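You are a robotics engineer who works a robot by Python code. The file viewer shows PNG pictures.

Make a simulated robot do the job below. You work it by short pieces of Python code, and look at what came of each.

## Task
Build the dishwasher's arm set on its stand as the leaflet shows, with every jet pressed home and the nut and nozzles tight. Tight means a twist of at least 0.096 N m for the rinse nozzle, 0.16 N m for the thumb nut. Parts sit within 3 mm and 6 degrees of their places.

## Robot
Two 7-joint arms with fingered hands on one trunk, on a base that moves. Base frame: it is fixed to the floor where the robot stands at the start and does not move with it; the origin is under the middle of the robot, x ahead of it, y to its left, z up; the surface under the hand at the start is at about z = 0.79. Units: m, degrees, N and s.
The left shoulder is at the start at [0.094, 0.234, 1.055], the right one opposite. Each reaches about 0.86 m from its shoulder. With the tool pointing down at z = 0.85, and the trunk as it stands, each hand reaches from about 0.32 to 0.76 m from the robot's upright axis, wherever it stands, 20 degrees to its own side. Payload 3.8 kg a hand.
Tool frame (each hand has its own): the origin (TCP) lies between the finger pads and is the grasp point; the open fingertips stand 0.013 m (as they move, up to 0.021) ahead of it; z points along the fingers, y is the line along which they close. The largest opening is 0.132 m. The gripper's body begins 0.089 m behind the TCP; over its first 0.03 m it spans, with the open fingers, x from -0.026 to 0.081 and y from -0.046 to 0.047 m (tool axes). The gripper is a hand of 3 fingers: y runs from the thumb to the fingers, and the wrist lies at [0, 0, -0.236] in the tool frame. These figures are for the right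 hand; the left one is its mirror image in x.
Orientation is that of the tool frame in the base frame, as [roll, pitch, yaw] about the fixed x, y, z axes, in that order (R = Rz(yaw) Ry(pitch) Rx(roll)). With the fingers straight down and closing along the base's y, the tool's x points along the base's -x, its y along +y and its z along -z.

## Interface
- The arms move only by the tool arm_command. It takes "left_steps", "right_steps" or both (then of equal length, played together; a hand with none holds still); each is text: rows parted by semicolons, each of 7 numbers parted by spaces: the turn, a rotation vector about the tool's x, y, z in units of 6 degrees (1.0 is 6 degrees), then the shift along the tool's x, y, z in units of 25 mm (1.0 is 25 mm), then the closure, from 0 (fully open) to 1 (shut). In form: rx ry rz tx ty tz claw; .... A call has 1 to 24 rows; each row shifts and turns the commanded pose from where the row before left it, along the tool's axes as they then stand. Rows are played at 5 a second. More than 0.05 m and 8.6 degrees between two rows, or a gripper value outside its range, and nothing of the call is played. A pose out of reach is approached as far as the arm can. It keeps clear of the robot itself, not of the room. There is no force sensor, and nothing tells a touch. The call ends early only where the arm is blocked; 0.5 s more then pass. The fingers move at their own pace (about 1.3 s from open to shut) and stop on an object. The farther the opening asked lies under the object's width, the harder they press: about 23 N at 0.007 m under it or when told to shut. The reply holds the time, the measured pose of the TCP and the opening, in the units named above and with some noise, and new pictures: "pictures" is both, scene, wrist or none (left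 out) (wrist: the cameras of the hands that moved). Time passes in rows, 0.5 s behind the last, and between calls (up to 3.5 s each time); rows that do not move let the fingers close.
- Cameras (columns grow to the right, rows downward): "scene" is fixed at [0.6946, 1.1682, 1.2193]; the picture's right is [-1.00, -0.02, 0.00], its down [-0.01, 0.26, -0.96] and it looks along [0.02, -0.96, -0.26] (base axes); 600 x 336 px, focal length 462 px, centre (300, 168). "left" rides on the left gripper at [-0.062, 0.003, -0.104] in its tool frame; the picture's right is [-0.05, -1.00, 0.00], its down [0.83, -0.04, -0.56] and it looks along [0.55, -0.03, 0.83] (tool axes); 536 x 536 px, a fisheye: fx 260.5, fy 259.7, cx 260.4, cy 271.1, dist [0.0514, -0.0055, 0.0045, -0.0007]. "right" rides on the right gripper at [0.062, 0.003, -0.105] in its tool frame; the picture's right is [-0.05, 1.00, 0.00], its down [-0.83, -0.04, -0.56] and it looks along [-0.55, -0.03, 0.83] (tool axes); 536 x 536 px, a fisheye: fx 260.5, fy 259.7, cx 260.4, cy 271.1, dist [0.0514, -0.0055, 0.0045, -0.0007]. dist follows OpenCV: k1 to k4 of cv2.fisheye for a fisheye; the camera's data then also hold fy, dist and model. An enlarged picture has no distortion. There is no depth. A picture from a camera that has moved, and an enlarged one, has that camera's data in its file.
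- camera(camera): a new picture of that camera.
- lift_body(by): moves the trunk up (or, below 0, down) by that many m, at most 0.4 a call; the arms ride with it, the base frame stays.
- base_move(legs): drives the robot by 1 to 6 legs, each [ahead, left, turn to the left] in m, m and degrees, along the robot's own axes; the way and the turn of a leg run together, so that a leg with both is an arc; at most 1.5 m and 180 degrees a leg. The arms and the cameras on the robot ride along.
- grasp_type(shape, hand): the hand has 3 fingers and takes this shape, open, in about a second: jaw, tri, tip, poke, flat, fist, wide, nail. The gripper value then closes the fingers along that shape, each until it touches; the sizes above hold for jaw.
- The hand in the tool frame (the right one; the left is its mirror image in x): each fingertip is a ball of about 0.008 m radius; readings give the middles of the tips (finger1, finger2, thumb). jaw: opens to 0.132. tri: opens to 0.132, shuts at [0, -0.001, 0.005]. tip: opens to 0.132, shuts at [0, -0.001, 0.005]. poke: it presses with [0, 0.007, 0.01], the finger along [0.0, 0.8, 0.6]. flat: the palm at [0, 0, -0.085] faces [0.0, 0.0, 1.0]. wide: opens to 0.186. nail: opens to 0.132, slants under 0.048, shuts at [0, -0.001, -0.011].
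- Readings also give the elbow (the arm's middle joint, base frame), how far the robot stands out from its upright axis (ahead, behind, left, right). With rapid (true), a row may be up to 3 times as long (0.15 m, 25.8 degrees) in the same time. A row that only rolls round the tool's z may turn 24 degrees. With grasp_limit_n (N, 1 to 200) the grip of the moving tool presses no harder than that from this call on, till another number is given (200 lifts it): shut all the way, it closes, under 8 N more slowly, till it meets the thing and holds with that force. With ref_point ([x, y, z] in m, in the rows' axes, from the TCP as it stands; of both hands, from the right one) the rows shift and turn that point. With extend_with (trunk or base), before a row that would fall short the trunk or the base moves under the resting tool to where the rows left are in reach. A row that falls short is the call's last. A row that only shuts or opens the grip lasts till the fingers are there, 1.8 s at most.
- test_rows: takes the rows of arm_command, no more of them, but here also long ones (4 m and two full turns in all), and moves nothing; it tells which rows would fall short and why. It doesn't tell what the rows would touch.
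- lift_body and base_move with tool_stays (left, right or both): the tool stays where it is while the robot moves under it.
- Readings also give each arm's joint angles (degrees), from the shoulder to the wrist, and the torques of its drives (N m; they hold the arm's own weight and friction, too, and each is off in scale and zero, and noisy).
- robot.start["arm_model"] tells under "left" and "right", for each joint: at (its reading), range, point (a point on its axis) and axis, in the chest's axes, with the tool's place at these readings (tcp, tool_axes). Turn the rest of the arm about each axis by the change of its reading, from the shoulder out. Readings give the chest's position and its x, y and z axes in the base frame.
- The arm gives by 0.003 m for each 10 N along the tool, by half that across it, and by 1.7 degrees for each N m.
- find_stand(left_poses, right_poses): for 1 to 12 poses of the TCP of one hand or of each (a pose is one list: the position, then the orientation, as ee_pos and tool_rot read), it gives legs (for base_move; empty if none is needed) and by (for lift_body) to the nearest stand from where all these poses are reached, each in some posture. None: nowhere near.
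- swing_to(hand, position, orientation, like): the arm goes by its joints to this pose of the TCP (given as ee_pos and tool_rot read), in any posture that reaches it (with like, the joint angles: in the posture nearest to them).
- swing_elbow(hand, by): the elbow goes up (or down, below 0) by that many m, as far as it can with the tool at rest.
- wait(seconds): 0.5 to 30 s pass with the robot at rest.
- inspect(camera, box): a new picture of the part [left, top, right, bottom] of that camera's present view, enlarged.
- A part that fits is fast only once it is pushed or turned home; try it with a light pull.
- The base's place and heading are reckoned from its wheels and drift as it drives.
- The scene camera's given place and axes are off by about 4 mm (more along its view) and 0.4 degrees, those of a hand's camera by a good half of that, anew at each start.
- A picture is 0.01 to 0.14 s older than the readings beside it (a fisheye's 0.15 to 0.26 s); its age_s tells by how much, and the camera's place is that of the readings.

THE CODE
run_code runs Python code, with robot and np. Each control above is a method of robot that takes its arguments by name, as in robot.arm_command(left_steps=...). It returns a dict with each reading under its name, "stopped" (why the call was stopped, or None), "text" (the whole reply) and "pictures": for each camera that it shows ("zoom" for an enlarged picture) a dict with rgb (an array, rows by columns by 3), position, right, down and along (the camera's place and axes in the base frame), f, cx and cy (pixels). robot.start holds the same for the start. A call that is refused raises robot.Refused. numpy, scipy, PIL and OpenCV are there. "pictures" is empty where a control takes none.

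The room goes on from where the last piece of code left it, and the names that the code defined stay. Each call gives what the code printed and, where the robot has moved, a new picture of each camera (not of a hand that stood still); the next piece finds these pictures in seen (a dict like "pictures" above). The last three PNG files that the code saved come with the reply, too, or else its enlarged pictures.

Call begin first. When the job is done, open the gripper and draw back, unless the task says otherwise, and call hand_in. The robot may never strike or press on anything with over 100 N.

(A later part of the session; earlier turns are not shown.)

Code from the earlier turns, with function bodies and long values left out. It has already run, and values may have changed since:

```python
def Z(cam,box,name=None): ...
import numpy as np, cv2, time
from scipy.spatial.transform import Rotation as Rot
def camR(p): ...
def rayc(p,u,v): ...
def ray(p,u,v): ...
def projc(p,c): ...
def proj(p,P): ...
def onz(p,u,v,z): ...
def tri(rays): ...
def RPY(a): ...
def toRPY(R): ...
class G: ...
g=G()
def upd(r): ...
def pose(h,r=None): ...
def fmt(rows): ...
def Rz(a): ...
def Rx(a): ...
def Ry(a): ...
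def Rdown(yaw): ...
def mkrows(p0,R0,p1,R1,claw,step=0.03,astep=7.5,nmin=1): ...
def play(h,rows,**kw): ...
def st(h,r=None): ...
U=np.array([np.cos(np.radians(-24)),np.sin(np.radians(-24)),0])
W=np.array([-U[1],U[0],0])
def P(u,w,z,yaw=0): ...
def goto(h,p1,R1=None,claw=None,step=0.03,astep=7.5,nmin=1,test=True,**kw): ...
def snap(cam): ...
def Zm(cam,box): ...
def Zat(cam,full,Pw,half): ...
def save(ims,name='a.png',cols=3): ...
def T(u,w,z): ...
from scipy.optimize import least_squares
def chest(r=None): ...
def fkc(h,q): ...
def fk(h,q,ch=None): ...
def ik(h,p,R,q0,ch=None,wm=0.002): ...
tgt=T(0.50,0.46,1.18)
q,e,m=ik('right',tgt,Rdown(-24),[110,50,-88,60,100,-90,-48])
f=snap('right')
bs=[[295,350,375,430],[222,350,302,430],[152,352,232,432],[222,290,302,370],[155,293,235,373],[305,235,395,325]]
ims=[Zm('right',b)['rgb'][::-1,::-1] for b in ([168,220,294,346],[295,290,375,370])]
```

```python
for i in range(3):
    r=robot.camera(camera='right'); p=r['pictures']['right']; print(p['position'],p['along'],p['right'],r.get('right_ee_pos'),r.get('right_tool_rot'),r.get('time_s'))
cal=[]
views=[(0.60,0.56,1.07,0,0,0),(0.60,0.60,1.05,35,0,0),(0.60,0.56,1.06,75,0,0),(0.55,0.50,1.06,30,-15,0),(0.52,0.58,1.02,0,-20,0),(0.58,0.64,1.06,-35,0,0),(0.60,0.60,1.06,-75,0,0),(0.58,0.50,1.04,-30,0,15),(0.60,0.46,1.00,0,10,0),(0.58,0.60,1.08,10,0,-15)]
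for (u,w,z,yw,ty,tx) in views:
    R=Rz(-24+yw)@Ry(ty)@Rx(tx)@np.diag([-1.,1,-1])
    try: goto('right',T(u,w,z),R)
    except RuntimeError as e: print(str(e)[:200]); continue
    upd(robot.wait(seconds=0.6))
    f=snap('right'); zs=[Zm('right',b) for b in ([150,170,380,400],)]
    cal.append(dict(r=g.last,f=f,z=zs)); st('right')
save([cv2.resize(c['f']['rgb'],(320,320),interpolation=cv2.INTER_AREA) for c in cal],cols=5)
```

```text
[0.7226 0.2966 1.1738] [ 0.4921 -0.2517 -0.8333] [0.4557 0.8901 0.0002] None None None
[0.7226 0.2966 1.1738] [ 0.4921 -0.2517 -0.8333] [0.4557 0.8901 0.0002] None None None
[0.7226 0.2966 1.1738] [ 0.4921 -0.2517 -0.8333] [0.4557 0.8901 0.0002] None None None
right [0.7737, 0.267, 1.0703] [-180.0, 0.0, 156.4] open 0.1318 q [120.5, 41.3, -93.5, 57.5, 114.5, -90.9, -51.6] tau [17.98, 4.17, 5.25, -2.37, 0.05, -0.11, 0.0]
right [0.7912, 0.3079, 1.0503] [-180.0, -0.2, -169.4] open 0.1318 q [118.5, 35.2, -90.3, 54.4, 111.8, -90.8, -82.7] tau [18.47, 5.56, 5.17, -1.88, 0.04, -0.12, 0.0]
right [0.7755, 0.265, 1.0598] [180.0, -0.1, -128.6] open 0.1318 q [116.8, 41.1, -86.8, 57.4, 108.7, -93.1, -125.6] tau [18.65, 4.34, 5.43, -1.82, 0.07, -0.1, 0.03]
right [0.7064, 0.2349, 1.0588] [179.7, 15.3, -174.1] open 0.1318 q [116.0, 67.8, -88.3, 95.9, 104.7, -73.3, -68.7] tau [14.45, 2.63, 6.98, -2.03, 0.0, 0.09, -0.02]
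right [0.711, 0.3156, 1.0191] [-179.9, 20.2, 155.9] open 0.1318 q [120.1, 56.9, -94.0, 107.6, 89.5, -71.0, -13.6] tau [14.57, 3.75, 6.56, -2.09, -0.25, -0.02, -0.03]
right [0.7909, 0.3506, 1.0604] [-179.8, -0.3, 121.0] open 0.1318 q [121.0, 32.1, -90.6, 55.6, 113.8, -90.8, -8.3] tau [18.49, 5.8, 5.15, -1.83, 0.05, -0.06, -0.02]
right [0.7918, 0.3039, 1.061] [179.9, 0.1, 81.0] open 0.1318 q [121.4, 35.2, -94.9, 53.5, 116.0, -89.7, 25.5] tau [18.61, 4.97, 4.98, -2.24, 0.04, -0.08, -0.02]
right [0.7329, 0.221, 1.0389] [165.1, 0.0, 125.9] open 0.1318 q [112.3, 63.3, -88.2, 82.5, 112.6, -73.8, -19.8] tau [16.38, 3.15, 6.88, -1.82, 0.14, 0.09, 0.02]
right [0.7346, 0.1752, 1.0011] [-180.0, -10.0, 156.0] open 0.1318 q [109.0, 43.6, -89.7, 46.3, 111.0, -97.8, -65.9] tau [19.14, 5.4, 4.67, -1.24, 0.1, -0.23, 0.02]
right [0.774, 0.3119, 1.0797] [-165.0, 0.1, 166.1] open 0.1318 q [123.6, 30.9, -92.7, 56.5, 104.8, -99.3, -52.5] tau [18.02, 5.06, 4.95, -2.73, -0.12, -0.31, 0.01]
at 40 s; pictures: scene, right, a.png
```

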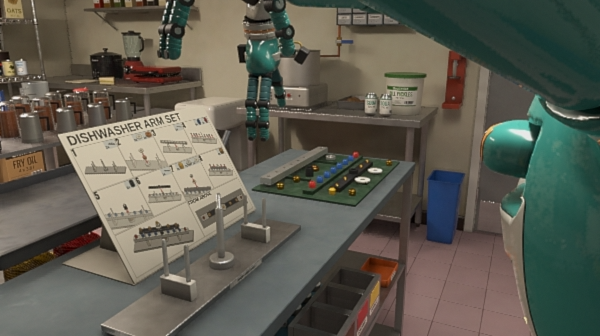

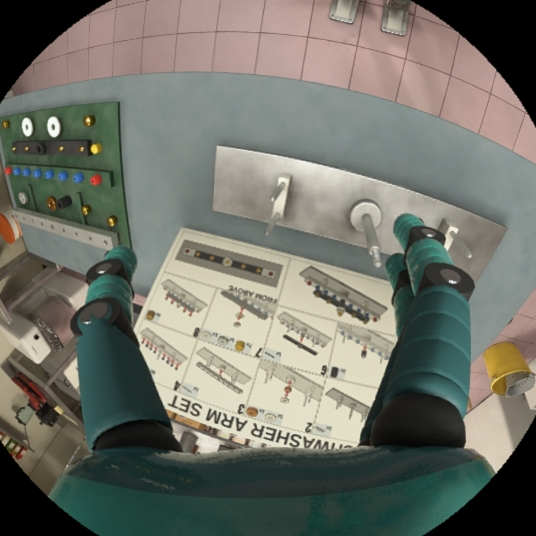

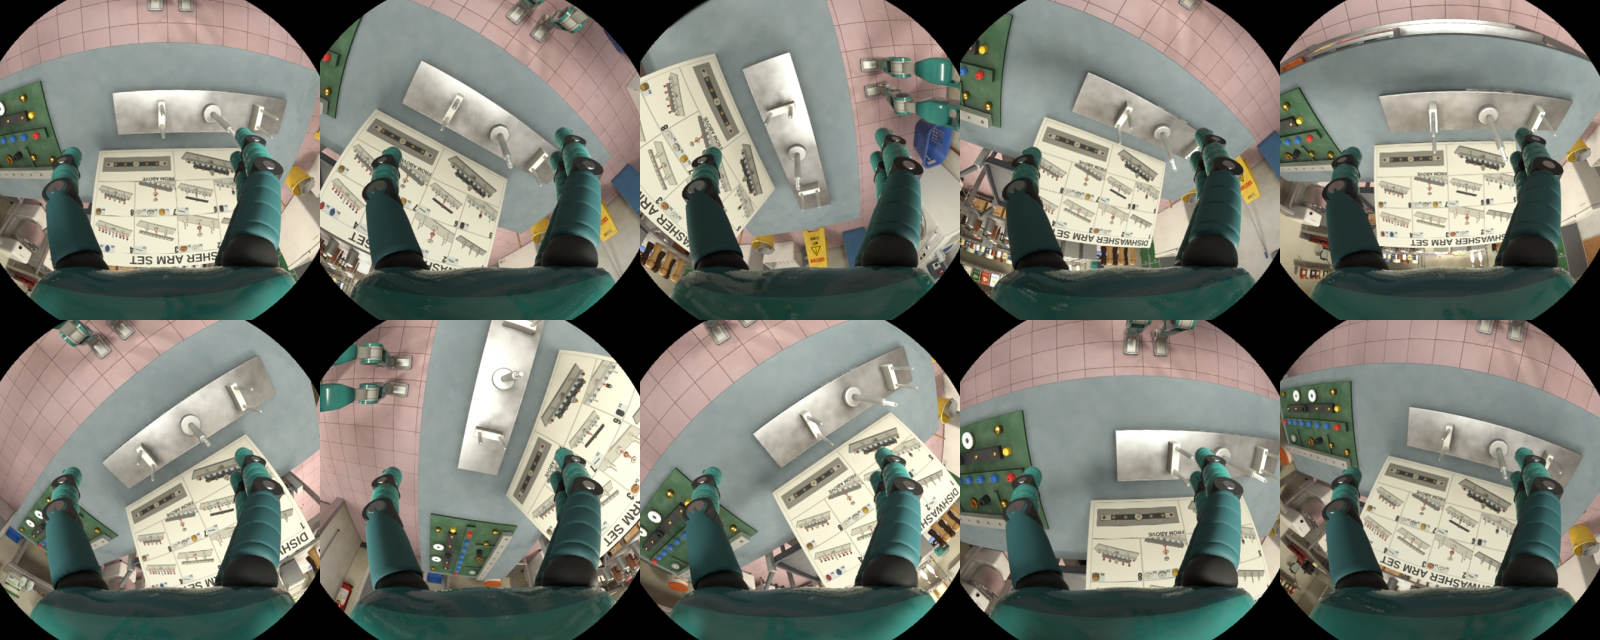

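```python
import itertools
# nominal mount from picture data vs readings
for c in cal[:4]:
    p,R=pose('right',c['r']); f=c['f']; print(R.T@(f['position']-p),toRPY(R.T@camR(f)))
sift=cv2.SIFT_create(nfeatures=3000,contrastThreshold=0.02)
stack=np.array([c['f']['rgb'] for c in cal]).astype(float)
hm=(stack.std(0).mean(-1)<14).astype(np.uint8)
hm=cv2.dilate(cv2.morphologyEx(hm,cv2.MORPH_OPEN,np.ones((5,5))),np.ones((9,9)))
feats=[]
for i,c in enumerate(cal):
    z=c['z'][0]; gray=cv2.cvtColor(z['rgb'],cv2.COLOR_RGB2GRAY)
    k,d=sift.detectAndCompute(gray,None)
    pts=np.array([x.pt for x in k])-0.25+0.5   # sift offset, pixel centres at +0.5
    dirs=np.array([rayc(z,*q) for q in pts]); uv=projc(c['f'],dirs).astype(int).clip(0,535)
    ok=hm[uv[:,1],uv[:,0]]==0
    feats.append((pts[ok],d[ok],dirs[ok]))
print([len(f[0]) for f in feats], cal[0]['z'][0]['f'])
bf=cv2.BFMatcher()
pairs=[]
for i,j in itertools.combinations(range(len(cal)),2):
    ms=bf.knnMatch(feats[i][1],feats[j][1],k=2)
    Ri,Rj=camR(cal[i]['f']),camR(cal[j]['f'])
    n=0
    for a,b in ms:
        if a.distance<0.72*b.distance:
            Pp,e=tri([(cal[i]['f']['position'],Ri@feats[i][2][a.queryIdx]),(cal[j]['f']['position'],Rj@feats[j][2][a.trainIdx])])
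            if e[0]<0.005 and 0.75<Pp[2]<1.05 and np.linalg.norm(Pp-cal[i]['f']['position'])>0.12: pairs.append((i,a.queryIdx,j,a.trainIdx)); n+=1
par={}
def find(x):
    while par.setdefault(x,x)!=x: x=par[x]
    return x
for i,a,j,b in pairs: par[find((i,a))]=find((j,b))
tr={}
for x in list(par): tr.setdefault(find(x),[]).append(x)
tracks=[t for t in tr.values() if len(t)>=4 and len(set(i for i,_ in t))==len(t)]
print(len(pairs),len(tracks),np.bincount([i for t in tracks for i,_ in t]))
ti=np.array([k for k,t in enumerate(tracks) for _ in t]); vi=np.array([i for t in tracks for i,_ in t]); dd=np.array([feats[i][2][a] for t in tracks for i,a in t])
C0=np.array([c['f']['position'] for c in cal]); RR0=np.array([camR(c['f']) for c in cal])
def res(x,per=False):
    dR=Rot.from_rotvec(x[3:6]).as_matrix()
    C=C0+RR0@x[:3]; Rr=RR0@dR
    ex=[]
    if per:
        y=x[6:].reshape(-1,6); C=C+y[:,:3]; Rr=Rr@Rot.from_rotvec(y[:,3:]).as_matrix(); ex=np.r_[(y[:,:3]/0.0002).ravel(),(y[:,3:]/0.001).ravel()]*0.4
    d=np.einsum('nij,nj->ni',Rr[vi],dd); o=C[vi]
    M=np.eye(3)-d[:,:,None]*d[:,None,:]
    A=np.zeros((len(tracks),3,3));b=np.zeros((len(tracks),3));np.add.at(A,ti,M);np.add.at(b,ti,np.einsum('nij,nj->ni',M,o))
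    Pp=np.linalg.solve(A,b[...,None])[...,0]
    c=np.einsum('nji,nj->ni',Rr[vi],Pp[ti]-o); c/=np.linalg.norm(c,axis=1)[:,None]
    return np.r_[((c-dd)[:,:2]*560).ravel(),ex]
print('before',np.median(np.abs(res(np.zeros(6)))))
s=least_squares(res,np.zeros(6),loss='soft_l1',f_scale=0.5,x_scale=1e-3); print(s.x[:3]*1000,np.degrees(s.x[3:]),np.median(np.abs(s.fun)))
s2=least_squares(res,np.r_[s.x,np.zeros(60)],args=(True,),loss='soft_l1',f_scale=0.5,x_scale=1e-3); print(s2.x[:3]*1000,np.degrees(s2.x[3:6]),np.median(np.abs(s2.fun)))
y=s2.x[6:].reshape(-1,6); print(np.c_[y[:,:3]*1000,np.degrees(y[:,3:])])
cov=np.linalg.inv(s2.jac.T@s2.jac)*0.16; print(np.sqrt(np.diag(cov))[:6]*[1000,1000,1000,57,57,57])
```

```text
[ 0.0629  0.0039 -0.1055] [-33.7003   0.0189  92.9449]
[ 0.0624  0.0027 -0.1037] [-33.7667   0.0321  92.8719]
[ 0.0613  0.0041 -0.1039] [-33.8309   0.0257  93.0989]
[ 0.0623  0.004  -0.1048] [-33.5577   0.1174  93.1043]
[937, 726, 440, 1198, 1197, 690, 428, 627, 377, 979] 529.7
6605 392 [307 212  88 257 301 233  51 174  95 309]
before 0.5301260811359487
[ 0.0819 -2.3766 -0.0828] [-0.266   0.0506 -0.0546] 0.4687550265981366
[-1.7021 -1.296   0.8765] [ 0.0906  0.3664 -0.0537] 0.08025535595233141
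[[-0.0868  0.2038 -0.6066  0.029  -0.0318  0.0629]
 [ 0.0089  0.0695  0.002   0.0025  0.0516 -0.0114]
 [ 0.041   0.0085  0.0407  0.0089  0.0157 -0.1062]
 [ 0.2665 -1.405   0.2114 -0.0315 -0.0015 -0.0457]
 [ 0.0404  0.1004  0.0798 -0.0218  0.0208  0.1121]
 [ 0.1163 -0.082   0.0193 -0.0103 -0.0837  0.0729]
 [ 0.1615 -0.1512 -0.0803  0.0136  0.0528  0.0372]
 [-0.3827 -0.0546 -0.6013  0.0063 -0.2112 -0.0401]
 [-0.0395  0.1086  0.0551  0.0012  0.019   0.0078]
 [-0.2669  0.0852  0.2773  0.0008  0.0152 -0.0869]]
[0.3114 0.4707 0.8679 0.0516 0.0695 0.0944]
at 40 s; pictures: none, as the robot has not moved
```

```python
log=[]
ref=None
for i in range(12):
    r=upd(robot.wait(seconds=0.5)); z=Zm('right',[230,270,320,360])
    gr=cv2.cvtColor(z['rgb'],cv2.COLOR_RGB2GRAY).astype(np.float32)
    if ref is None: ref=gr
    sh,_=cv2.phaseCorrelate(ref,gr)
    print(r['time_s'],r['right_ee_pos'],r['right_tool_rot'],z['position'],z['along'],np.round(sh,2),r['right_joint torques'][4:],r['chest position'])
print(z['f'])
```

```text
41.0 [0.774, 0.3121, 1.0797] [-165.1, 0.1, 166.1] [0.7213 0.3579 1.1798] [ 0.4794 -0.368  -0.7966] [ 0. -0.] [-0.15, -0.25, 0.0] [0.287, 0.6226, 1.1601]
41.5 [0.774, 0.3122, 1.0797] [-165.0, 0.1, 166.1] [0.7213 0.358  1.1797] [ 0.4794 -0.368  -0.7966] [-0.56  0.34] [-0.16, -0.24, -0.02] [0.287, 0.6226, 1.1601]
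42.0 [0.774, 0.3122, 1.0797] [-165.0, 0.1, 166.1] [0.7213 0.358  1.1797] [ 0.4794 -0.368  -0.7966] [-0.57  0.3 ] [-0.16, -0.25, 0.0] [0.287, 0.6227, 1.1601]
42.5 [0.774, 0.3121, 1.0797] [-165.0, 0.1, 166.1] [0.7213 0.358  1.1797] [ 0.4794 -0.368  -0.7966] [-0.37  0.31] [-0.14, -0.25, 0.02] [0.287, 0.6227, 1.1601]
43.0 [0.774, 0.3121, 1.0797] [-165.0, 0.1, 166.1] [0.7213 0.3579 1.1797] [ 0.4794 -0.368  -0.7966] [-0.23  0.32] [-0.14, -0.25, -0.01] [0.287, 0.6227, 1.1601]
43.5 [0.774, 0.3121, 1.0797] [-165.0, 0.1, 166.1] [0.7213 0.3579 1.1797] [ 0.4794 -0.368  -0.7966] [-0.26  0.26] [-0.14, -0.24, 0.01] [0.287, 0.6227, 1.1601]
44.0 [0.774, 0.3121, 1.0797] [-165.0, 0.1, 166.1] [0.7213 0.3579 1.1797] [ 0.4794 -0.368  -0.7966] [-0.24  0.27] [-0.17, -0.24, -0.01] [0.287, 0.6227, 1.1601]
44.5 [0.774, 0.3121, 1.0797] [-165.0, 0.1, 166.1] [0.7213 0.358  1.1797] [ 0.4794 -0.368  -0.7966] [-0.4   0.26] [-0.16, -0.24, -0.01] [0.287, 0.6227, 1.1601]
45.0 [0.774, 0.3121, 1.0797] [-165.0, 0.1, 166.1] [0.7213 0.358  1.1797] [ 0.4794 -0.368  -0.7966] [-0.37  0.27] [-0.15, -0.26, 0.0] [0.287, 0.6227, 1.1601]
45.6 [0.774, 0.3121, 1.0797] [-165.0, 0.1, 166.1] [0.7213 0.3579 1.1797] [ 0.4794 -0.368  -0.7966] [-0.35  0.27] [-0.16, -0.25, -0.01] [0.287, 0.6227, 1.1601]
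46.1 [0.774, 0.3121, 1.0797] [-165.0, 0.1, 166.1] [0.7213 0.3579 1.1797] [ 0.4794 -0.368  -0.7966] [-0.39  0.2 ] [-0.15, -0.24, -0.01] [0.287, 0.6227, 1.1601]
46.6 [0.774, 0.3121, 1.0797] [-165.0, 0.1, 166.1] [0.7213 0.3579 1.1797] [ 0.4794 -0.368  -0.7966] [-0.33  0.23] [-0.16, -0.25, -0.01] [0.287, 0.6227, 1.1601]
1472.9
at 47 s; pictures: scene, 113_zoom.png, 115_zoom.png, 117_zoom.png
```

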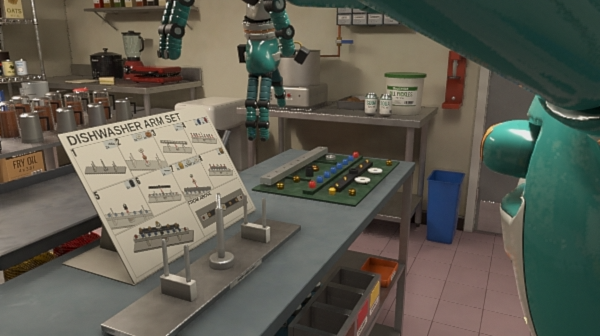

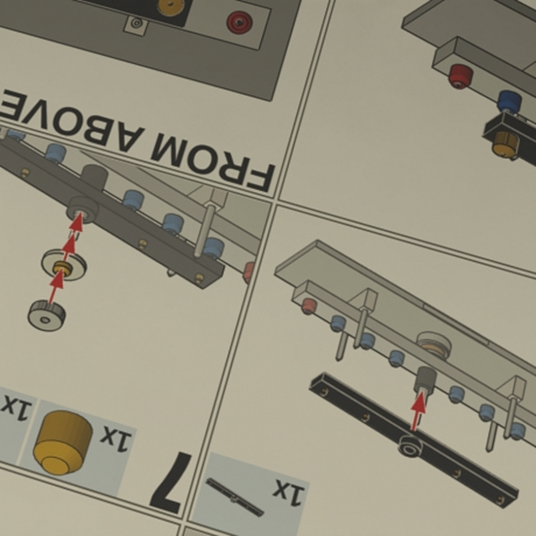

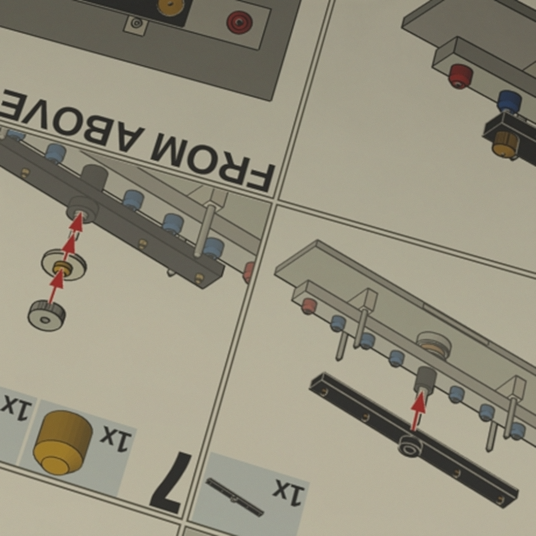

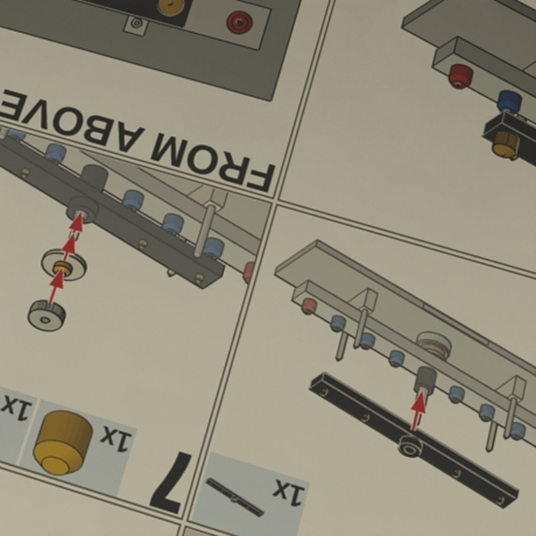

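```python
goto('right',T(0.58,0.56,1.06),Rdown(-24)); upd(robot.wait(seconds=2))
ref=None
for i in range(14):
    d=0 if i<2 else (0.002 if i<8 else -0.002)
    r=play('right',[[0,0,0,0,d/0.025,0,0]]); r=upd(robot.wait(seconds=1.0)); z=Zm('right',[230,270,320,360])
    gr=cv2.cvtColor(z['rgb'],cv2.COLOR_RGB2GRAY).astype(np.float32)
    p,R=pose('right')
    if ref is None: ref=gr;p0=p;R0=R;c0=z['position'];cR0=camR(z); M=np.eye(2,3,dtype=np.float32)
    _,M=cv2.findTransformECC(ref,gr,M,cv2.MOTION_AFFINE) if i<1 else cv2.findTransformECC(ref,gr,np.array([[1,0,cv2.phaseCorrelate(ref,gr)[0][0]],[0,1,cv2.phaseCorrelate(ref,gr)[0][1]]],np.float32),cv2.MOTION_AFFINE)
    sh=M@[268,268,1]-268
    print(R0.T@(p-p0)*1000,r['right_tool_rot'],np.round(R0.T@(z['position']-c0)*1000,2),np.round(np.degrees(Rot.from_matrix(cR0.T@camR(z)).as_rotvec()),2),np.round(sh,2),np.round(R.T@(z['position']-p)*1000,1))
save([np.zeros((8,8,3),np.uint8)])
```

```text
[0. 0. 0.] [180.0, -0.1, 155.9] [0. 0. 0.] [0. 0. 0.] [-0. -0.] [  62.7    3.7 -104. ]
[0. 0. 0.] [180.0, -0.1, 155.9] [0. 0. 0.] [ 0.  0. -0.] [-0.08  0.04] [  62.7    3.7 -104. ]
[-0.2592  2.8537  1.1995] [180.0, -0.1, 155.9] [ 0.21  2.43 -0.1 ] [-0.14 -0.02 -0.05] [-8.64  0.15] [  63.2    3.3 -105.3]
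[-1.3162  5.6282 -0.2023] [180.0, -0.1, 155.9] [-0.39  4.77  0.5 ] [-0.08  0.03 -0.09] [-17.03   0.3 ] [  63.7    2.8 -103.3]
[0.3778 6.7308 2.2007] [180.0, -0.1, 155.9] [0.75 7.55 0.3 ] [-0.16 -0.09 -0.05] [-23.85   5.64] [  63.1    4.5 -105.9]
[-0.162   8.9456  0.3997] [180.0, -0.1, 155.8] [ 0.7   8.67 -0.4 ] [-0.02 -0.03 -0.09] [-29.43   3.46] [  63.6    3.3 -104.8]
[ 0.6547 10.7713  0.4011] [180.0, -0.1, 155.9] [ 0.7  11.85 -0.4 ] [-0.1  -0.05 -0.05] [-38.03   3.67] [  62.8    4.8 -104.8]
[-0.2859 12.8347  1.0995] [180.0, -0.1, 155.9] [ 0.37 13.31 -0.2 ] [-0.04  0.01  0.03] [-46.42   3.85] [  63.4    4.2 -105.3]
[ 0.45   10.3149  0.7008] [180.0, -0.1, 155.9] [ 0.8 10.6 -0.4] [-0.1 -0.1 -0.1] [-37.85   3.81] [  63.1    4.  -105.1]
[0.3625 8.1625 1.3006] [180.0, -0.1, 155.9] [ 1.06  9.71 -0.5 ] [-0.2  -0.02 -0.03] [-29.47   3.59] [  63.4    5.2 -105.8]
[ 1.7427  6.3418 -0.797 ] [180.0, -0.1, 155.9] [ 1.16  7.48 -1.1 ] [-0.02 -0.04  0.01] [-21.12   3.43] [  62.2    4.8 -104.3]
[-0.0632  4.5184  1.6999] [180.0, -0.1, 155.9] [1.13 3.76 0.8 ] [-0.    0.   -0.07] [-15.     4.85] [  63.9    2.9 -104.9]
[0.6347 2.8922 1.0011] [180.0, -0.1, 155.9] [1.03 2.06 1.  ] [-0.13  0.01 -0.05] [-6.51  4.87] [  63.1    2.8 -104. ]
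[ 1.5217 -0.024   0.7027] [180.0, -0.1, 155.9] [ 1.02 -0.9   0.8 ] [-0.09 -0.06  0.02] [1.77 4.71] [  62.2    2.8 -103.9]
at 70 s; pictures: scene, right, a.png
```

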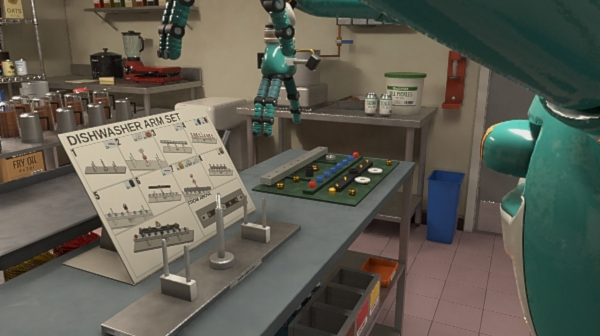

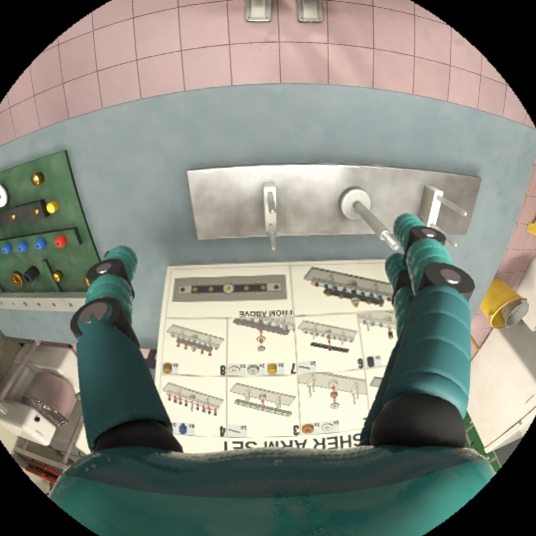

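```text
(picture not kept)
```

```python
views=[(0.60,0.58,1.05,-110,0,0),(0.60,0.58,1.05,-90,0,0),(0.62,0.54,1.02,-60,0,0),(0.64,0.50,1.00,-30,0,0),(0.62,0.52,0.99,0,0,0),(0.58,0.50,0.98,20,-20,0),(0.56,0.50,0.99,0,-35,0),(0.54,0.60,1.03,-20,-30,0),(0.62,0.52,1.02,30,0,0),(0.62,0.50,1.02,60,0,0),(0.62,0.50,1.04,90,0,0),(0.60,0.54,1.05,110,0,0),(0.60,0.54,1.10,50,0,0),(0.55,0.58,1.12,0,0,0)]
for c in cal: c['cmd']=None
for (u,w,z,yw,ty,tx) in views:
    R=Rz(-24+yw)@Ry(ty)@Rx(tx)@np.diag([-1.,1,-1])
    try: goto('right',T(u,w,z),R)
    except RuntimeError as e: print(str(e)[:200]); continue
    upd(robot.wait(seconds=0.8))
    f=snap('right'); zs=[Zm('right',b) for b in ([150,170,380,400],)]
    cal.append(dict(r=g.last,f=f,z=zs))
st('right')
save([cv2.resize(c['f']['rgb'],(268,268),interpolation=cv2.INTER_AREA) for c in cal[10:]],cols=5)
```

```text
right [0.7375, 0.3061, 1.1202] [179.7, 0.1, 156.2] open 0.1318 q [123.8, 46.6, -83.4, 70.0, 112.3, -97.7, -40.2] tau [16.6, 3.74, 5.99, -2.08, 0.05, -0.1, -0.01]
at 103 s; pictures: scene, right, a.png
```

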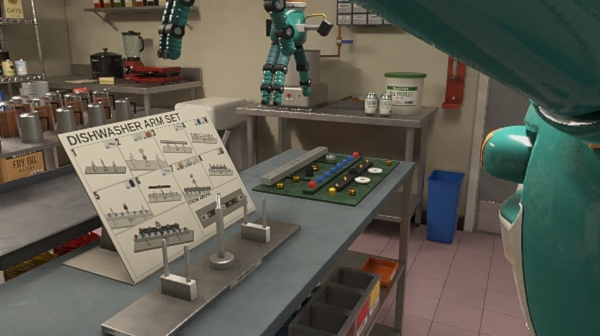

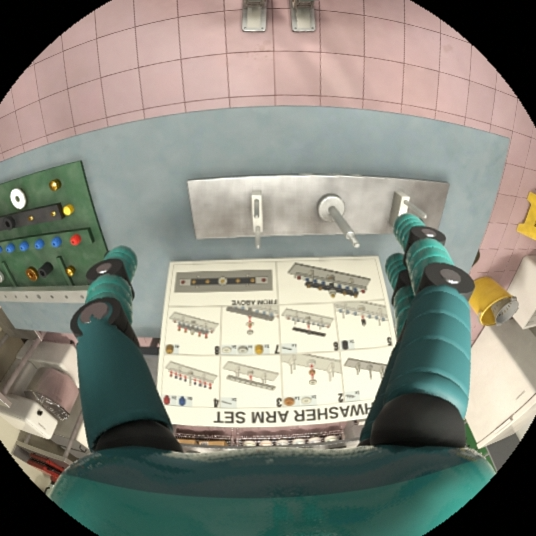

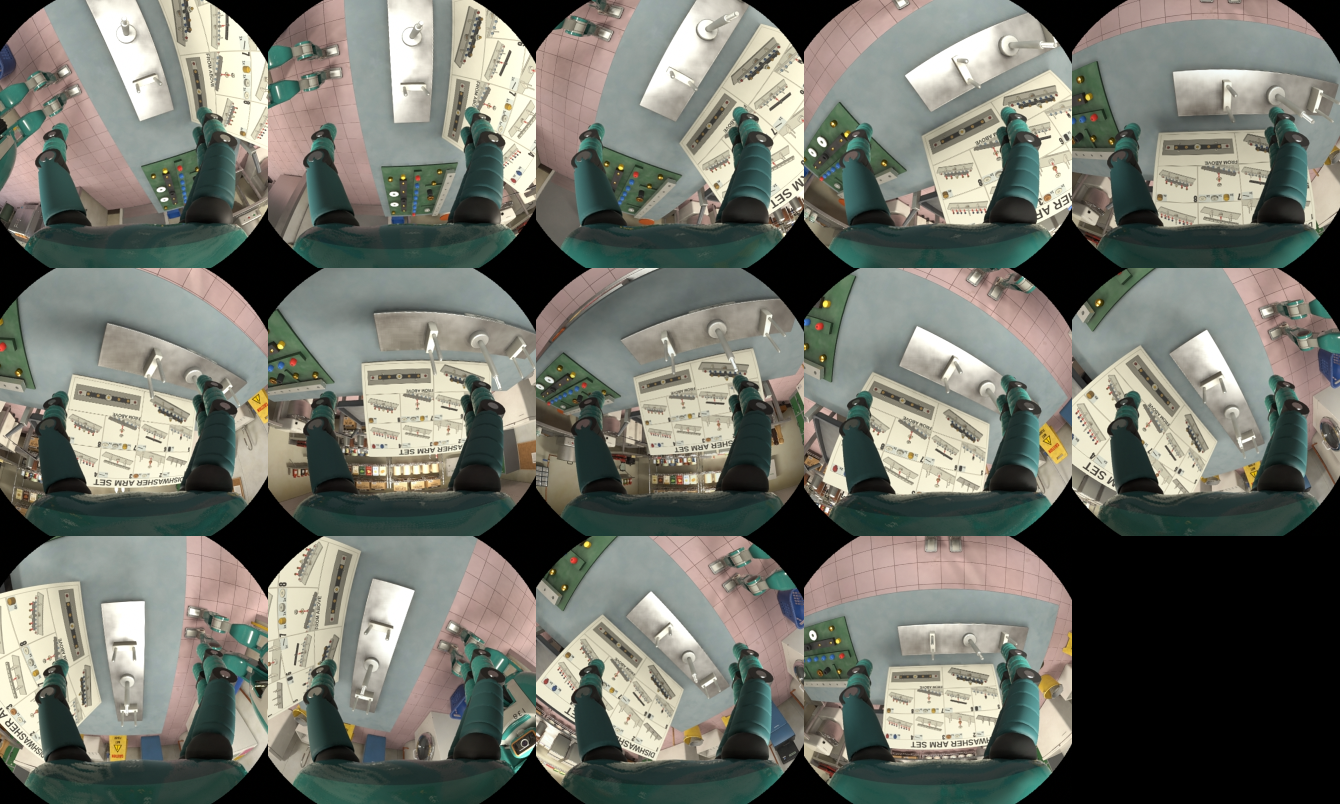

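```python
src5=r'''
import itertools
from scipy.sparse import lil_matrix
sift=cv2.SIFT_create(nfeatures=2500,contrastThreshold=0.02); bf=cv2.BFMatcher()
def getfeats(pic,full,hm):
    gray=cv2.cvtColor(pic['rgb'],cv2.COLOR_RGB2GRAY)
    k,d=sift.detectAndCompute(gray,None)
    pts=np.array([x.pt for x in k])+0.25
    dirs=raysc(pic,pts); uv=projc(full,dirs).astype(int).clip(0,535)
    ok=(hm[uv[:,1],uv[:,0]]==0)&(np.hypot(uv[:,0]-260,uv[:,1]-271)<285)
    return pts[ok],d[ok],dirs[ok]
def raysc(p,pts):
    pts=np.asarray(pts,float); x=(pts[...,0]-p['cx'])/p['f']; y=(pts[...,1]-p['cy'])/p.get('fy',p['f'])
    if p.get('model')=='fisheye':
        td=np.hypot(x,y);k=p['dist'];t=td.copy()
        for _ in range(8):
            t-=(t*(1+k[0]*t**2+k[1]*t**4+k[2]*t**6+k[3]*t**8)-td)/(1+3*k[0]*t**2+5*k[1]*t**4+7*k[2]*t**6+9*k[3]*t**8)
        s=np.sin(t)/np.maximum(td,1e-12); return np.stack([x*s,y*s,np.cos(t)],-1)
    d=np.stack([x,y,np.ones_like(x)],-1); return d/np.linalg.norm(d,axis=-1,keepdims=True)
def mktracks(feats,Cs,Rs,minlen=4,tol=0.02):
    par={}
    def find(x):
        while par.setdefault(x,x)!=x: x=par[x]
        return x
    for i,j in itertools.combinations(range(len(feats)),2):
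        ms=[a for a,b in bf.knnMatch(feats[i][1],feats[j][1],k=2) if a.distance<0.7*b.distance]
        if not ms: continue
        a=np.array([m.queryIdx for m in ms]);b=np.array([m.trainIdx for m in ms])
        d1=feats[i][2][a]@Rs[i].T;d2=feats[j][2][b]@Rs[j].T;t=Cs[j]-Cs[i]
        n=np.cross(t,d1);n/=np.linalg.norm(n,axis=1)[:,None]+1e-12
        e=np.abs((n*d2).sum(1)); ang=np.arccos(np.clip((d1*d2).sum(1),-1,1))
        for x,y in zip(a[(e<tol)&(ang<1.0)],b[(e<tol)&(ang<1.0)]): par[find((i,x))]=find((j,y))
    tr={}
    for x in list(par): tr.setdefault(find(x),[]).append(x)
    return [t for t in tr.values() if len(t)>=minlen and len(set(i for i,_ in t))==len(t)]
def triall(C,Rr,ti,vi,dd,n):
    d=np.einsum('nij,nj->ni',Rr[vi],dd); o=C[vi]
    M=np.eye(3)-d[:,:,None]*d[:,None,:]
    A=np.zeros((n,3,3));b=np.zeros((n,3));np.add.at(A,ti,M);np.add.at(b,ti,np.einsum('nij,nj->ni',M,o))
    Pp=np.linalg.solve(A+1e-9*np.eye(3),b[...,None])[...,0]
    c=np.einsum('nji,nj->ni',Rr[vi],Pp[ti]-o); dist=np.linalg.norm(c,axis=1); c/=dist[:,None]
    return Pp,c-dd,dist
'''
exec(src5); open('/workdir/lib5.py','w').write(src5)
stack=np.array([c['f']['rgb'] for c in cal]).astype(float)
hm=(stack.std(0).mean(-1)<16).astype(np.uint8)
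hm=cv2.dilate(cv2.morphologyEx(hm,cv2.MORPH_OPEN,np.ones((5,5))),np.ones((11,11)))
N=len(cal)
C0=np.array([c['f']['position'] for c in cal]); RR0=np.array([camR(c['f']) for c in cal])
TP=np.array([pose('right',c['r'])[0] for c in cal]); TR=np.array([pose('right',c['r'])[1] for c in cal])
mt=np.einsum('nji,nj->ni',TR,C0-TP); mr=Rot.from_matrix(np.einsum('nji,njk->nik',TR,RR0))
print('nominal',mt.mean(0),mt.std(0),mr.mean().as_euler('xyz',degrees=True),np.degrees((mr.mean().inv()*mr).as_rotvec()).std(0))
MT0=mt.mean(0);MR0=mr.mean().as_matrix()
ti=[];vi=[];dd=[];ww=[];nt=0
for key,wgt in (('z',530/0.25),('f',260/0.3)):
    feats=[getfeats(c['z'][0] if key=='z' else c['f'],c['f'],hm) for c in cal]
    tracks=mktracks(feats,C0,RR0)
    print(key,len(tracks),np.bincount([i for t in tracks for i,_ in t]))
    for t in tracks:
        for i,a in t: ti.append(nt);vi.append(i);dd.append(feats[i][2][a]);ww.append(wgt)
        nt+=1
ti,vi,dd,ww=map(np.array,(ti,vi,dd,ww))
def unpack(x):
    mT=MT0+x[:3]; mR=MR0@Rot.from_rotvec(x[3:6]).as_matrix(); y=x[6:].reshape(-1,6)
    tp=TP+y[:,:3]; trr=TR@Rot.from_rotvec(y[:,3:]).as_matrix()
    return mT,mR,tp,trr,y
def res(x):
    mT,mR,tp,trr,y=unpack(x)
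    Pp,e,dist=triall(tp+trr@mT,trr@mR,ti,vi,dd,nt)
    e=e*ww[:,None]; n=np.linalg.norm(e,axis=1,keepdims=True); e=e*np.sqrt(np.log1p((n/2)**2))*2/np.maximum(n,1e-9)
    e2=(tp+trr@MT0-C0)/0.0005; e3=Rot.from_matrix(np.einsum('nji,njk->nik',RR0,trr@MR0)).as_rotvec()/0.001
    return np.r_[e.ravel(),(y[:,:3]/0.0006).ravel(),(y[:,3:]/0.0007).ravel(),e2.ravel(),e3.ravel()]
t0=time.time()
s=least_squares(res,np.zeros(6+6*N),x_scale=1e-3,max_nfev=30)
mT,mR,tp,trr,y=unpack(s.x)
print(time.time()-t0,mT,s.x[:3]*1000,np.degrees(s.x[3:6]),np.median(np.abs(s.fun[:3*len(ti)])))
print(y[:,:3].std(0)*1000,np.degrees(y[:,3:]).std(0))
cov=np.linalg.inv(s.jac.T@s.jac); print(np.sqrt(np.diag(cov))[:6]*[1000,1000,1000,57,57,57])
```

```text
nominal [ 0.0626  0.0037 -0.1043] [0.001  0.001  0.0008] [-33.7362   0.002   92.9775] [0.0814 0.0677 0.08  ]
z 695 [309 246 105 327 378 207  59 200  94 339  13  29  77 123 208 345 313 294 269 195  53  16 242 364]
f 977 [401 303 331 321 373 244 287 280 201 444 205 261 220 251 240 348 272 266 302 288 256 219 328 403]
56.29851055145264 [ 0.063   0.0019 -0.1051] [ 0.4008 -1.7216 -0.8126] [0.1029 0.2653 0.0622] 0.2923387746123146
[0.5409 0.5552 0.4528] [0.0412 0.0511 0.0562]
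[0.165  0.1223 0.5443 0.0104 0.0221 0.0291]
at 103 s; pictures: none, as the robot has not moved
```

```python
MT=mT.copy(); MR=mR.copy()
import pickle; pickle.dump(dict(MT=MT,MR=MR,MT0=MT0,MR0=MR0),open('/workdir/mount.pkl','wb'))
src6=r'''
def fix(p,h='right'):
    # corrected camera pose: mean of the reading and the picture's own data, with the fitted mount
    p=dict(p); tp,tR=pose(h)
    Rt2=camR(p)@MR0.T; Rt=Rot.from_matrix(np.array([tR,Rt2])).mean(weights=[2,1]).as_matrix()
    t=0.5*(tp+np.array(p['position'])-Rt@MT0)
    R=Rt@MR; p.update(position=t+Rt@MT,right=R[:,0],down=R[:,1],along=R[:,2],tcp=t,tR=Rt); return p
def setpose(p,t,Rt):
    p=dict(p);R=Rt@MR; p.update(position=t+Rt@MT,right=R[:,0],down=R[:,1],along=R[:,2],tcp=t,tR=Rt); return p
def F(): 
    g.full=fix(snap('right')); return g.full
def ZR(Pw,half=45):
    z=Zat('right',g.full,Pw,half); return setpose(z,g.full['tcp'],g.full['tR'])
def ZRb(box):
    return setpose(Zm('right',box),g.full['tcp'],g.full['tR'])
def toT(P): P=np.asarray(P); return np.stack([P@U,P@W,P[...,2]],-1)
def grid(im,step=50):
    im=(im['rgb'] if isinstance(im,dict) else im).copy()
    for x in range(0,im.shape[1],step):
        im[:6,x]=(255,255,0); im[-6:,x]=(255,255,0)
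    for y in range(0,im.shape[0],step):
        im[y,:6]=(255,255,0); im[y,-6:]=(255,255,0)
    return im
'''
exec(src6); open('/workdir/lib6.py','w').write(src6)
calp=[dict(f=setpose(c['f'],tp[i],trr[i]),z=setpose(c['z'][0],tp[i],trr[i])) for i,c in enumerate(cal)]
save([calp[i]['z'] for i in (23,17,16,20,22,21)],'a.png')
s1=Zm('scene',[170,185,270,241]);s2=Zm('scene',[170,225,270,281]); s3=Zm('scene',[130,238,240,304]); s4=Zm('scene',[205,192,305,248])
save([s1,s2,s3,s4],'b.png',cols=2)
```

```text
at 103 s; pictures: a.png, b.png
```

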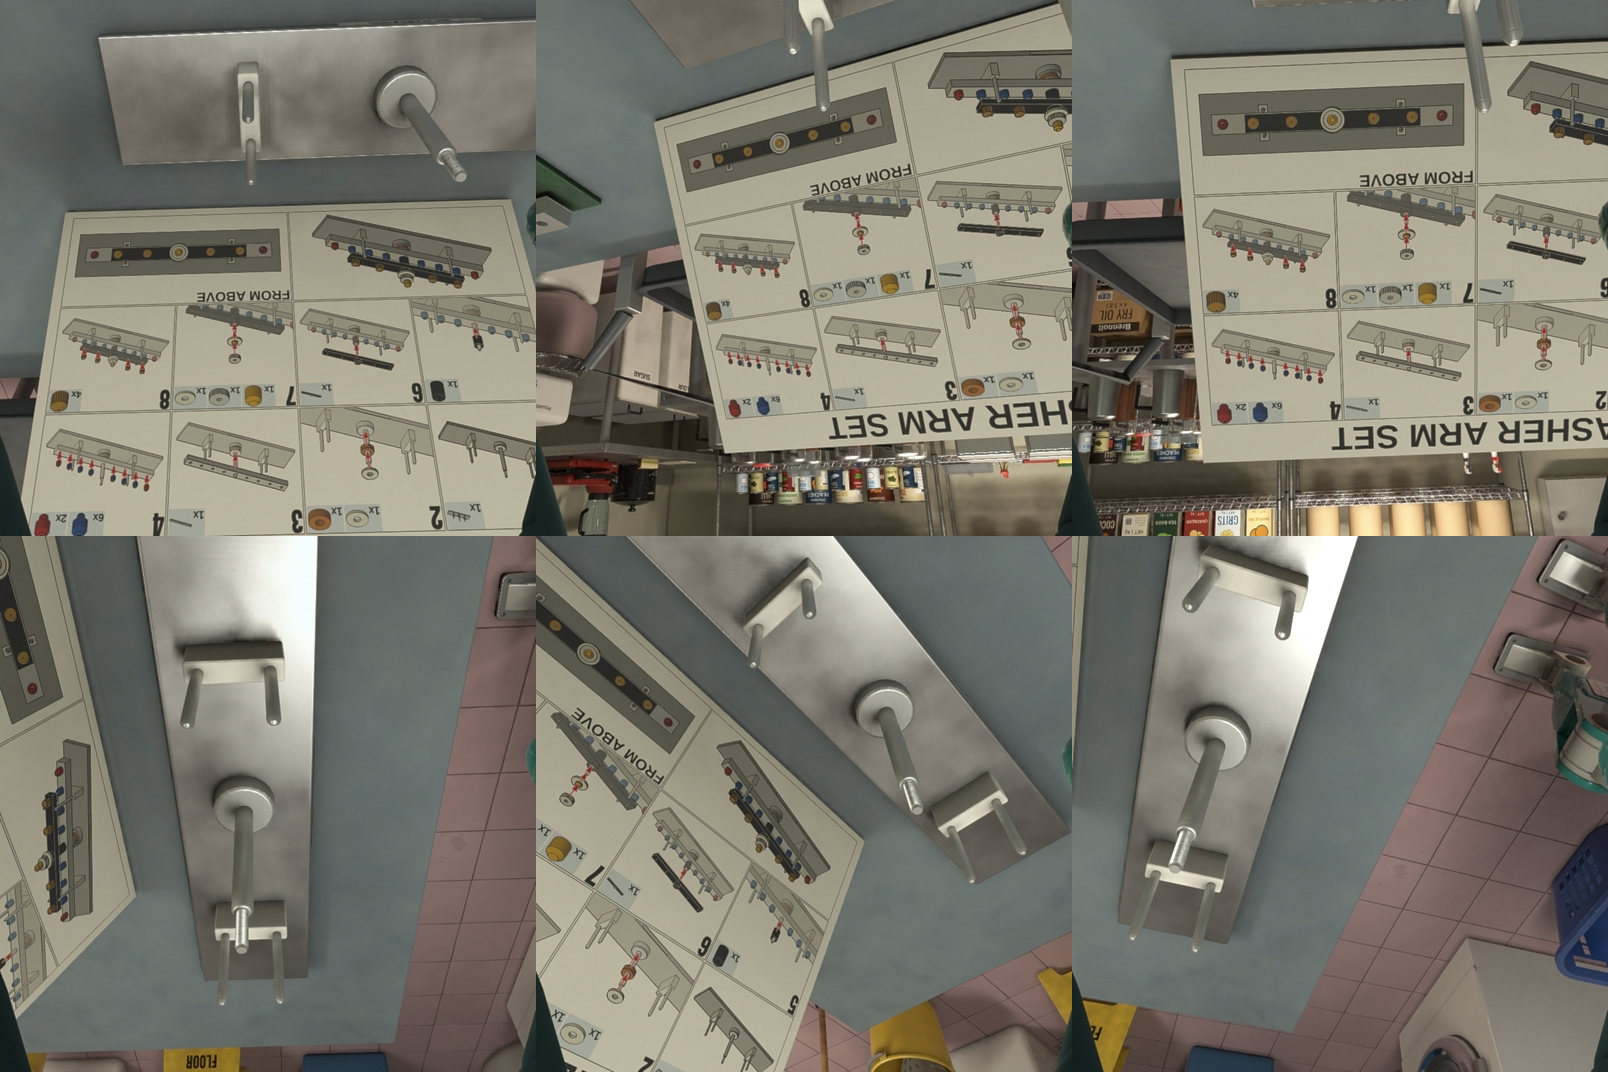

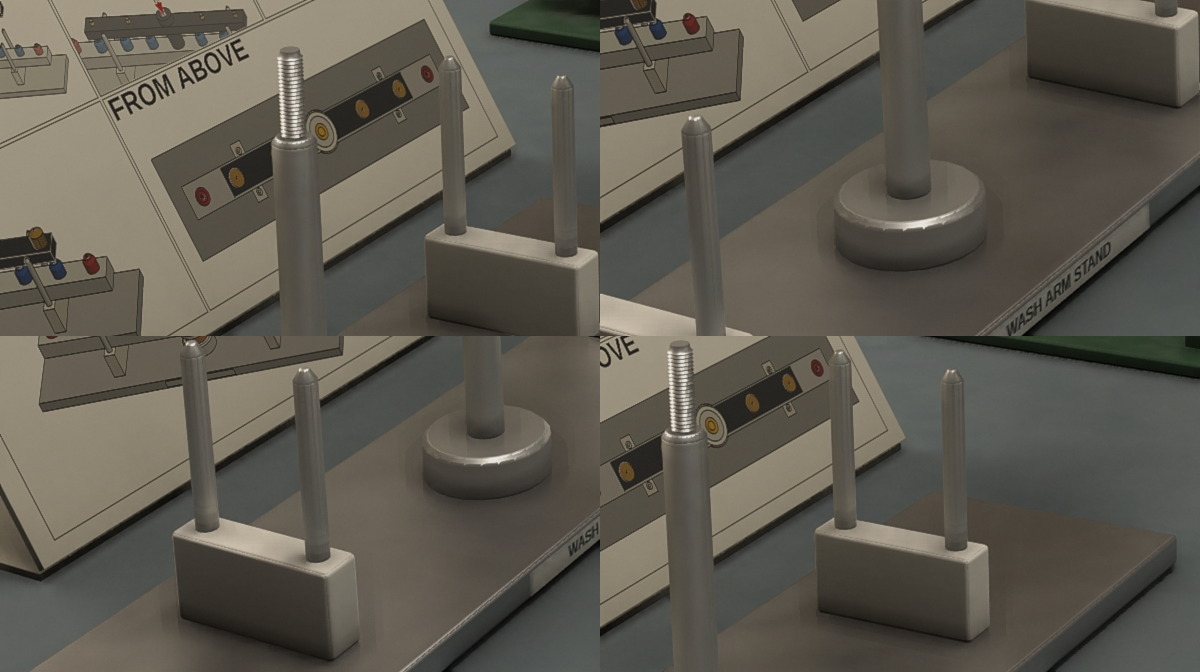

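```python
def TR_(lst): 
    Pp,e=tri([ray(calp[i]['z'],u%536,v%536) for i,u,v in lst]); return Pp,np.round(np.array(e)*1000,1)
pts=dict(
 tip=[(23,461,176),(20,241.5,947),(22,917,808),(21,1176,866)],
 boss=[(23,407,101),(20,243.5,808),(22,884,712),(21,1217,742)],
 pinRfar=[(23,251.5,182),(20,185.5,724),(22,753,665),(21,1187,607),(17,823,108),(16,1484,107)],
 pinRnear=[(23,248,120),(20,275,721),(22,811,613),(21,1282,635),(17,793,50),(16,1514,41)],
 pinLfar=[(20,222,1003),(22,972,882),(21,1131.5,938)],
 pinLnear=[(20,280.5,1001),(22,1023,853),(21,1196,948)],
 plLfar=[(20,205,980),(22,972,886),(21,1119,923)],
 plLnear=[(20,307,977),(22,1070,832),(21,1226,943)],
 plRfar=[(23,123,164),(17,684,68)],
)
SP={}
for k,v in pts.items():
    SP[k],e=TR_(v); print(k,SP[k],toT(SP[k]),e)
# heights from the scene camera, scaled on the spindle
tipS=SP['tip']
def vert(p,u,v,P0):
    o,d=ray(p,u,v); t=(P0[:2]-o[:2])@d[:2]/(d[:2]@d[:2]); Q=o+t*d; return Q,t
Q0,t=vert(s1,290,50,tipS); print('tip',Q0,t,'mm/px',t/s1['f']*1000)
print('shoulder',vert(s1,294,143,tipS)[0]-Q0,'boss top',vert(s2,310,190,tipS)[0]-Q0,'boss bottom',vert(s2,311,243,tipS)[0]-Q0)
print('dia thread',24*t/s1['f'],'shaft',44*t/s1['f'],'boss',152*vert(s2,310,190,tipS)[1]/s2['f'])
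Q1,_=vert(s4,351,36,SP['pinRnear']); print('block',vert(s4,356,210,SP['pinRnear'])[0]-Q1)
```

```text
tip [0.8673 0.3775 0.9457] [0.6388 0.6977 0.9457] [0.5 0.1 0.3 0.3]
boss [0.868  0.3771 0.8152] [0.6396 0.6975 0.8152] [1.  0.5 0.1 0.6]
pinRfar [0.8363 0.2538 0.9015] [0.6608 0.572  0.9015] [0.2 0.3 0.3 0.5 0.9 0.7]
pinRnear [0.7938 0.273  0.9028] [0.6141 0.5723 0.9028] [0.7 0.6 0.8 0.2 0.3 0.1]
pinLfar [0.9416 0.4832 0.901 ] [0.6636 0.8244 0.901 ] [0.4 0.2 0.2]
pinLnear [0.8988 0.5011 0.9013] [0.6173 0.8233 0.9013] [0.4 0.8 1. ]
plLfar [1.0055 0.555  0.8192] [0.6928 0.916  0.8192] [1.8 2.4 1.4]
plLnear [0.9174 0.6147 0.8051] [0.5881 0.9347 0.8051] [0.8 0.3 0.6]
plRfar [0.8153 0.1379 0.8047] [0.6887 0.4576 0.8047] [0.6 0.6]
tip [0.8604 0.3761 0.9533] 0.8518719577515929 mm/px 0.3075905245537436
shoulder [ 0.0002  0.     -0.0299] boss top [-0.0004 -0.0001 -0.1258] boss bottom [ 0.0001  0.     -0.1441]
dia thread 0.007382172589289846 shaft 0.013533983080364718 boss 0.049348421281182775
block [-0.0004 -0.     -0.064 ]
at 103 s; pictures: none, as the robot has not moved
```

```python
ims=[];ims2=[]
def hold(h,claw,n=1,**kw): return play(h,[[0,0,0,0,0,0,claw]]*n,**kw)
for sh in ('tri','tip','nail','jaw'):
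    upd(robot.grasp_type(shape=sh,hand='right'))
    for c in (0.5,0.7,0.85,1.0):
        r=hold('right',c); print(sh,c,r['right_opening'],r['right_fingertips'])
        if c==0.85:
            ims.append(snap('right')); f=snap('scene'); ims2.append(Zat('scene',f,pose('right')[0]+[0,0,0.05],45))
    hold('right',0)
save(ims,'a.png',cols=4); save(ims2,'b.png',cols=2)
```

```text
tri 0.5 0.0638 [[0.0124, 0.0394, 0.0046], [-0.0112, 0.0401, 0.0055], [0.0006, -0.041, 0.0046]]
tri 0.7 0.0364 [[0.0122, 0.025, 0.0043], [-0.0121, 0.0252, 0.0041], [-0.0004, -0.0244, 0.0022]]
tri 0.85 0.02 [[0.0118, 0.0167, 0.0043], [-0.0128, 0.0171, 0.0047], [0.0007, -0.0171, 0.0034]]
tri 1.0 0.0001 [[0.0125, 0.0037, 0.0038], [-0.0114, 0.0043, 0.0039], [-0.0001, -0.0024, 0.0027]]
tip 0.5 0.066 [[0.0117, 0.0403, 0.0049], [-0.0122, 0.0397, 0.005], [0.0006, -0.0421, 0.0037]]
tip 0.7 0.0383 [[0.0121, 0.0283, 0.0046], [-0.0117, 0.0277, 0.0051], [-0.0007, -0.0279, 0.0033]]
tip 0.85 0.0225 [[0.0116, 0.0185, 0.0053], [-0.0125, 0.0185, 0.0048], [-0.0001, -0.0194, 0.0025]]
tip 1.0 0.0 [[0.0125, 0.0043, 0.0036], [-0.0119, 0.0035, 0.0039], [0.0009, -0.0024, 0.002]]
nail 0.5 0.0664 [[0.0123, 0.0376, 0.0013], [-0.0112, 0.0384, 0.0003], [-0.0006, -0.0389, 0.0018]]
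nail 0.7 0.0393 [[0.0114, 0.0283, -0.0108], [-0.012, 0.0279, -0.011], [0.0, -0.0292, -0.0113]]
nail 0.85 0.0198 [[0.0125, 0.0171, -0.0107], [-0.0122, 0.0168, -0.011], [-0.0001, -0.0188, -0.0121]]
nail 1.0 0.0 [[0.0119, 0.0017, -0.0115], [-0.0123, 0.0009, -0.0114], [-0.0008, -0.0055, -0.0143]]
jaw 0.5 0.0655 [[0.0121, 0.0407, 0.0041], [-0.0121, 0.0409, 0.005], [0.0009, -0.0422, 0.004]]
jaw 0.7 0.0361 [[0.0123, 0.0258, 0.005], [-0.0118, 0.0261, 0.0052], [0.0002, -0.0252, 0.0028]]
jaw 0.85 0.0187 [[0.0115, 0.0182, 0.0061], [-0.0121, 0.019, 0.0058], [0.0, -0.0189, 0.0039]]
jaw 1.0 0.0001 [[0.0122, 0.0023, 0.0038], [-0.0119, 0.0023, 0.0039], [0.0002, -0.0035, 0.0022]]
at 136 s; pictures: scene, b.png
```

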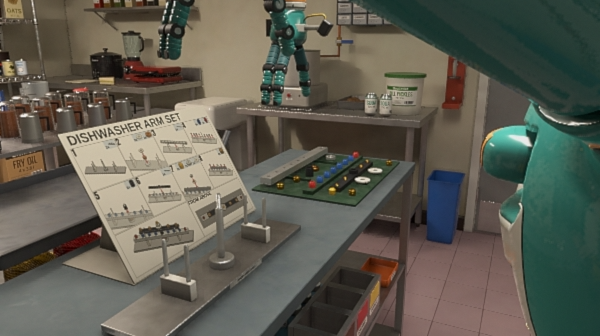

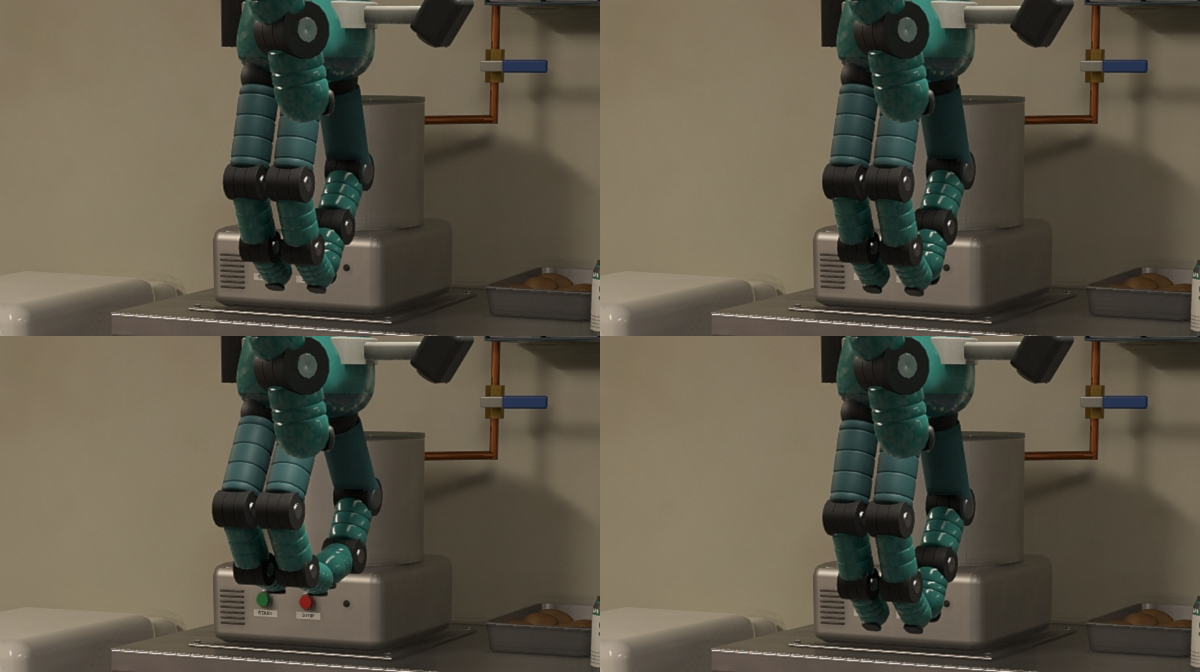

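```python
goto('right',T(0.55,0.58,1.08),Rdown(90))
ims=[];ims2=[]
for sh in ('jaw','tip','nail'):
    upd(robot.grasp_type(shape=sh,hand='right'))
    for c in (0.7,0.87):
        r=hold('right',c); r=upd(robot.wait(seconds=0.6)); print(sh,c,r['right_opening'],r['right_fingertips'])
        f=snap('scene'); ims2.append(Zat('scene',f,pose('right')[0]+[0,0,0.035],34))
    ims.append(snap('right'))
upd(robot.grasp_type(shape='jaw',hand='right')); g.claw['right']=0
save(ims,'a.png',cols=3); save(ims2,'b.png',cols=2)
```

```text
jaw 0.7 0.0391 [[0.0124, 0.0278, 0.0053], [-0.0124, 0.0272, 0.0048], [0.0002, -0.0291, 0.0045]]
jaw 0.87 0.0168 [[0.0122, 0.0164, 0.0057], [-0.0124, 0.016, 0.0055], [0.0, -0.018, 0.0042]]
tip 0.7 0.04 [[0.0119, 0.0267, 0.0049], [-0.0122, 0.0281, 0.0055], [-0.0008, -0.0294, 0.0043]]
tip 0.87 0.0168 [[0.0117, 0.0161, 0.0051], [-0.0114, 0.0168, 0.0047], [0.0007, -0.0177, 0.0042]]
nail 0.7 0.0406 [[0.0116, 0.027, -0.0114], [-0.0124, 0.0278, -0.0114], [0.0002, -0.028, -0.0119]]
nail 0.87 0.0165 [[0.012, 0.016, -0.0109], [-0.0121, 0.0161, -0.0101], [-0.0007, -0.0183, -0.0119]]
at 158 s; pictures: scene, right, a.png, b.png
```

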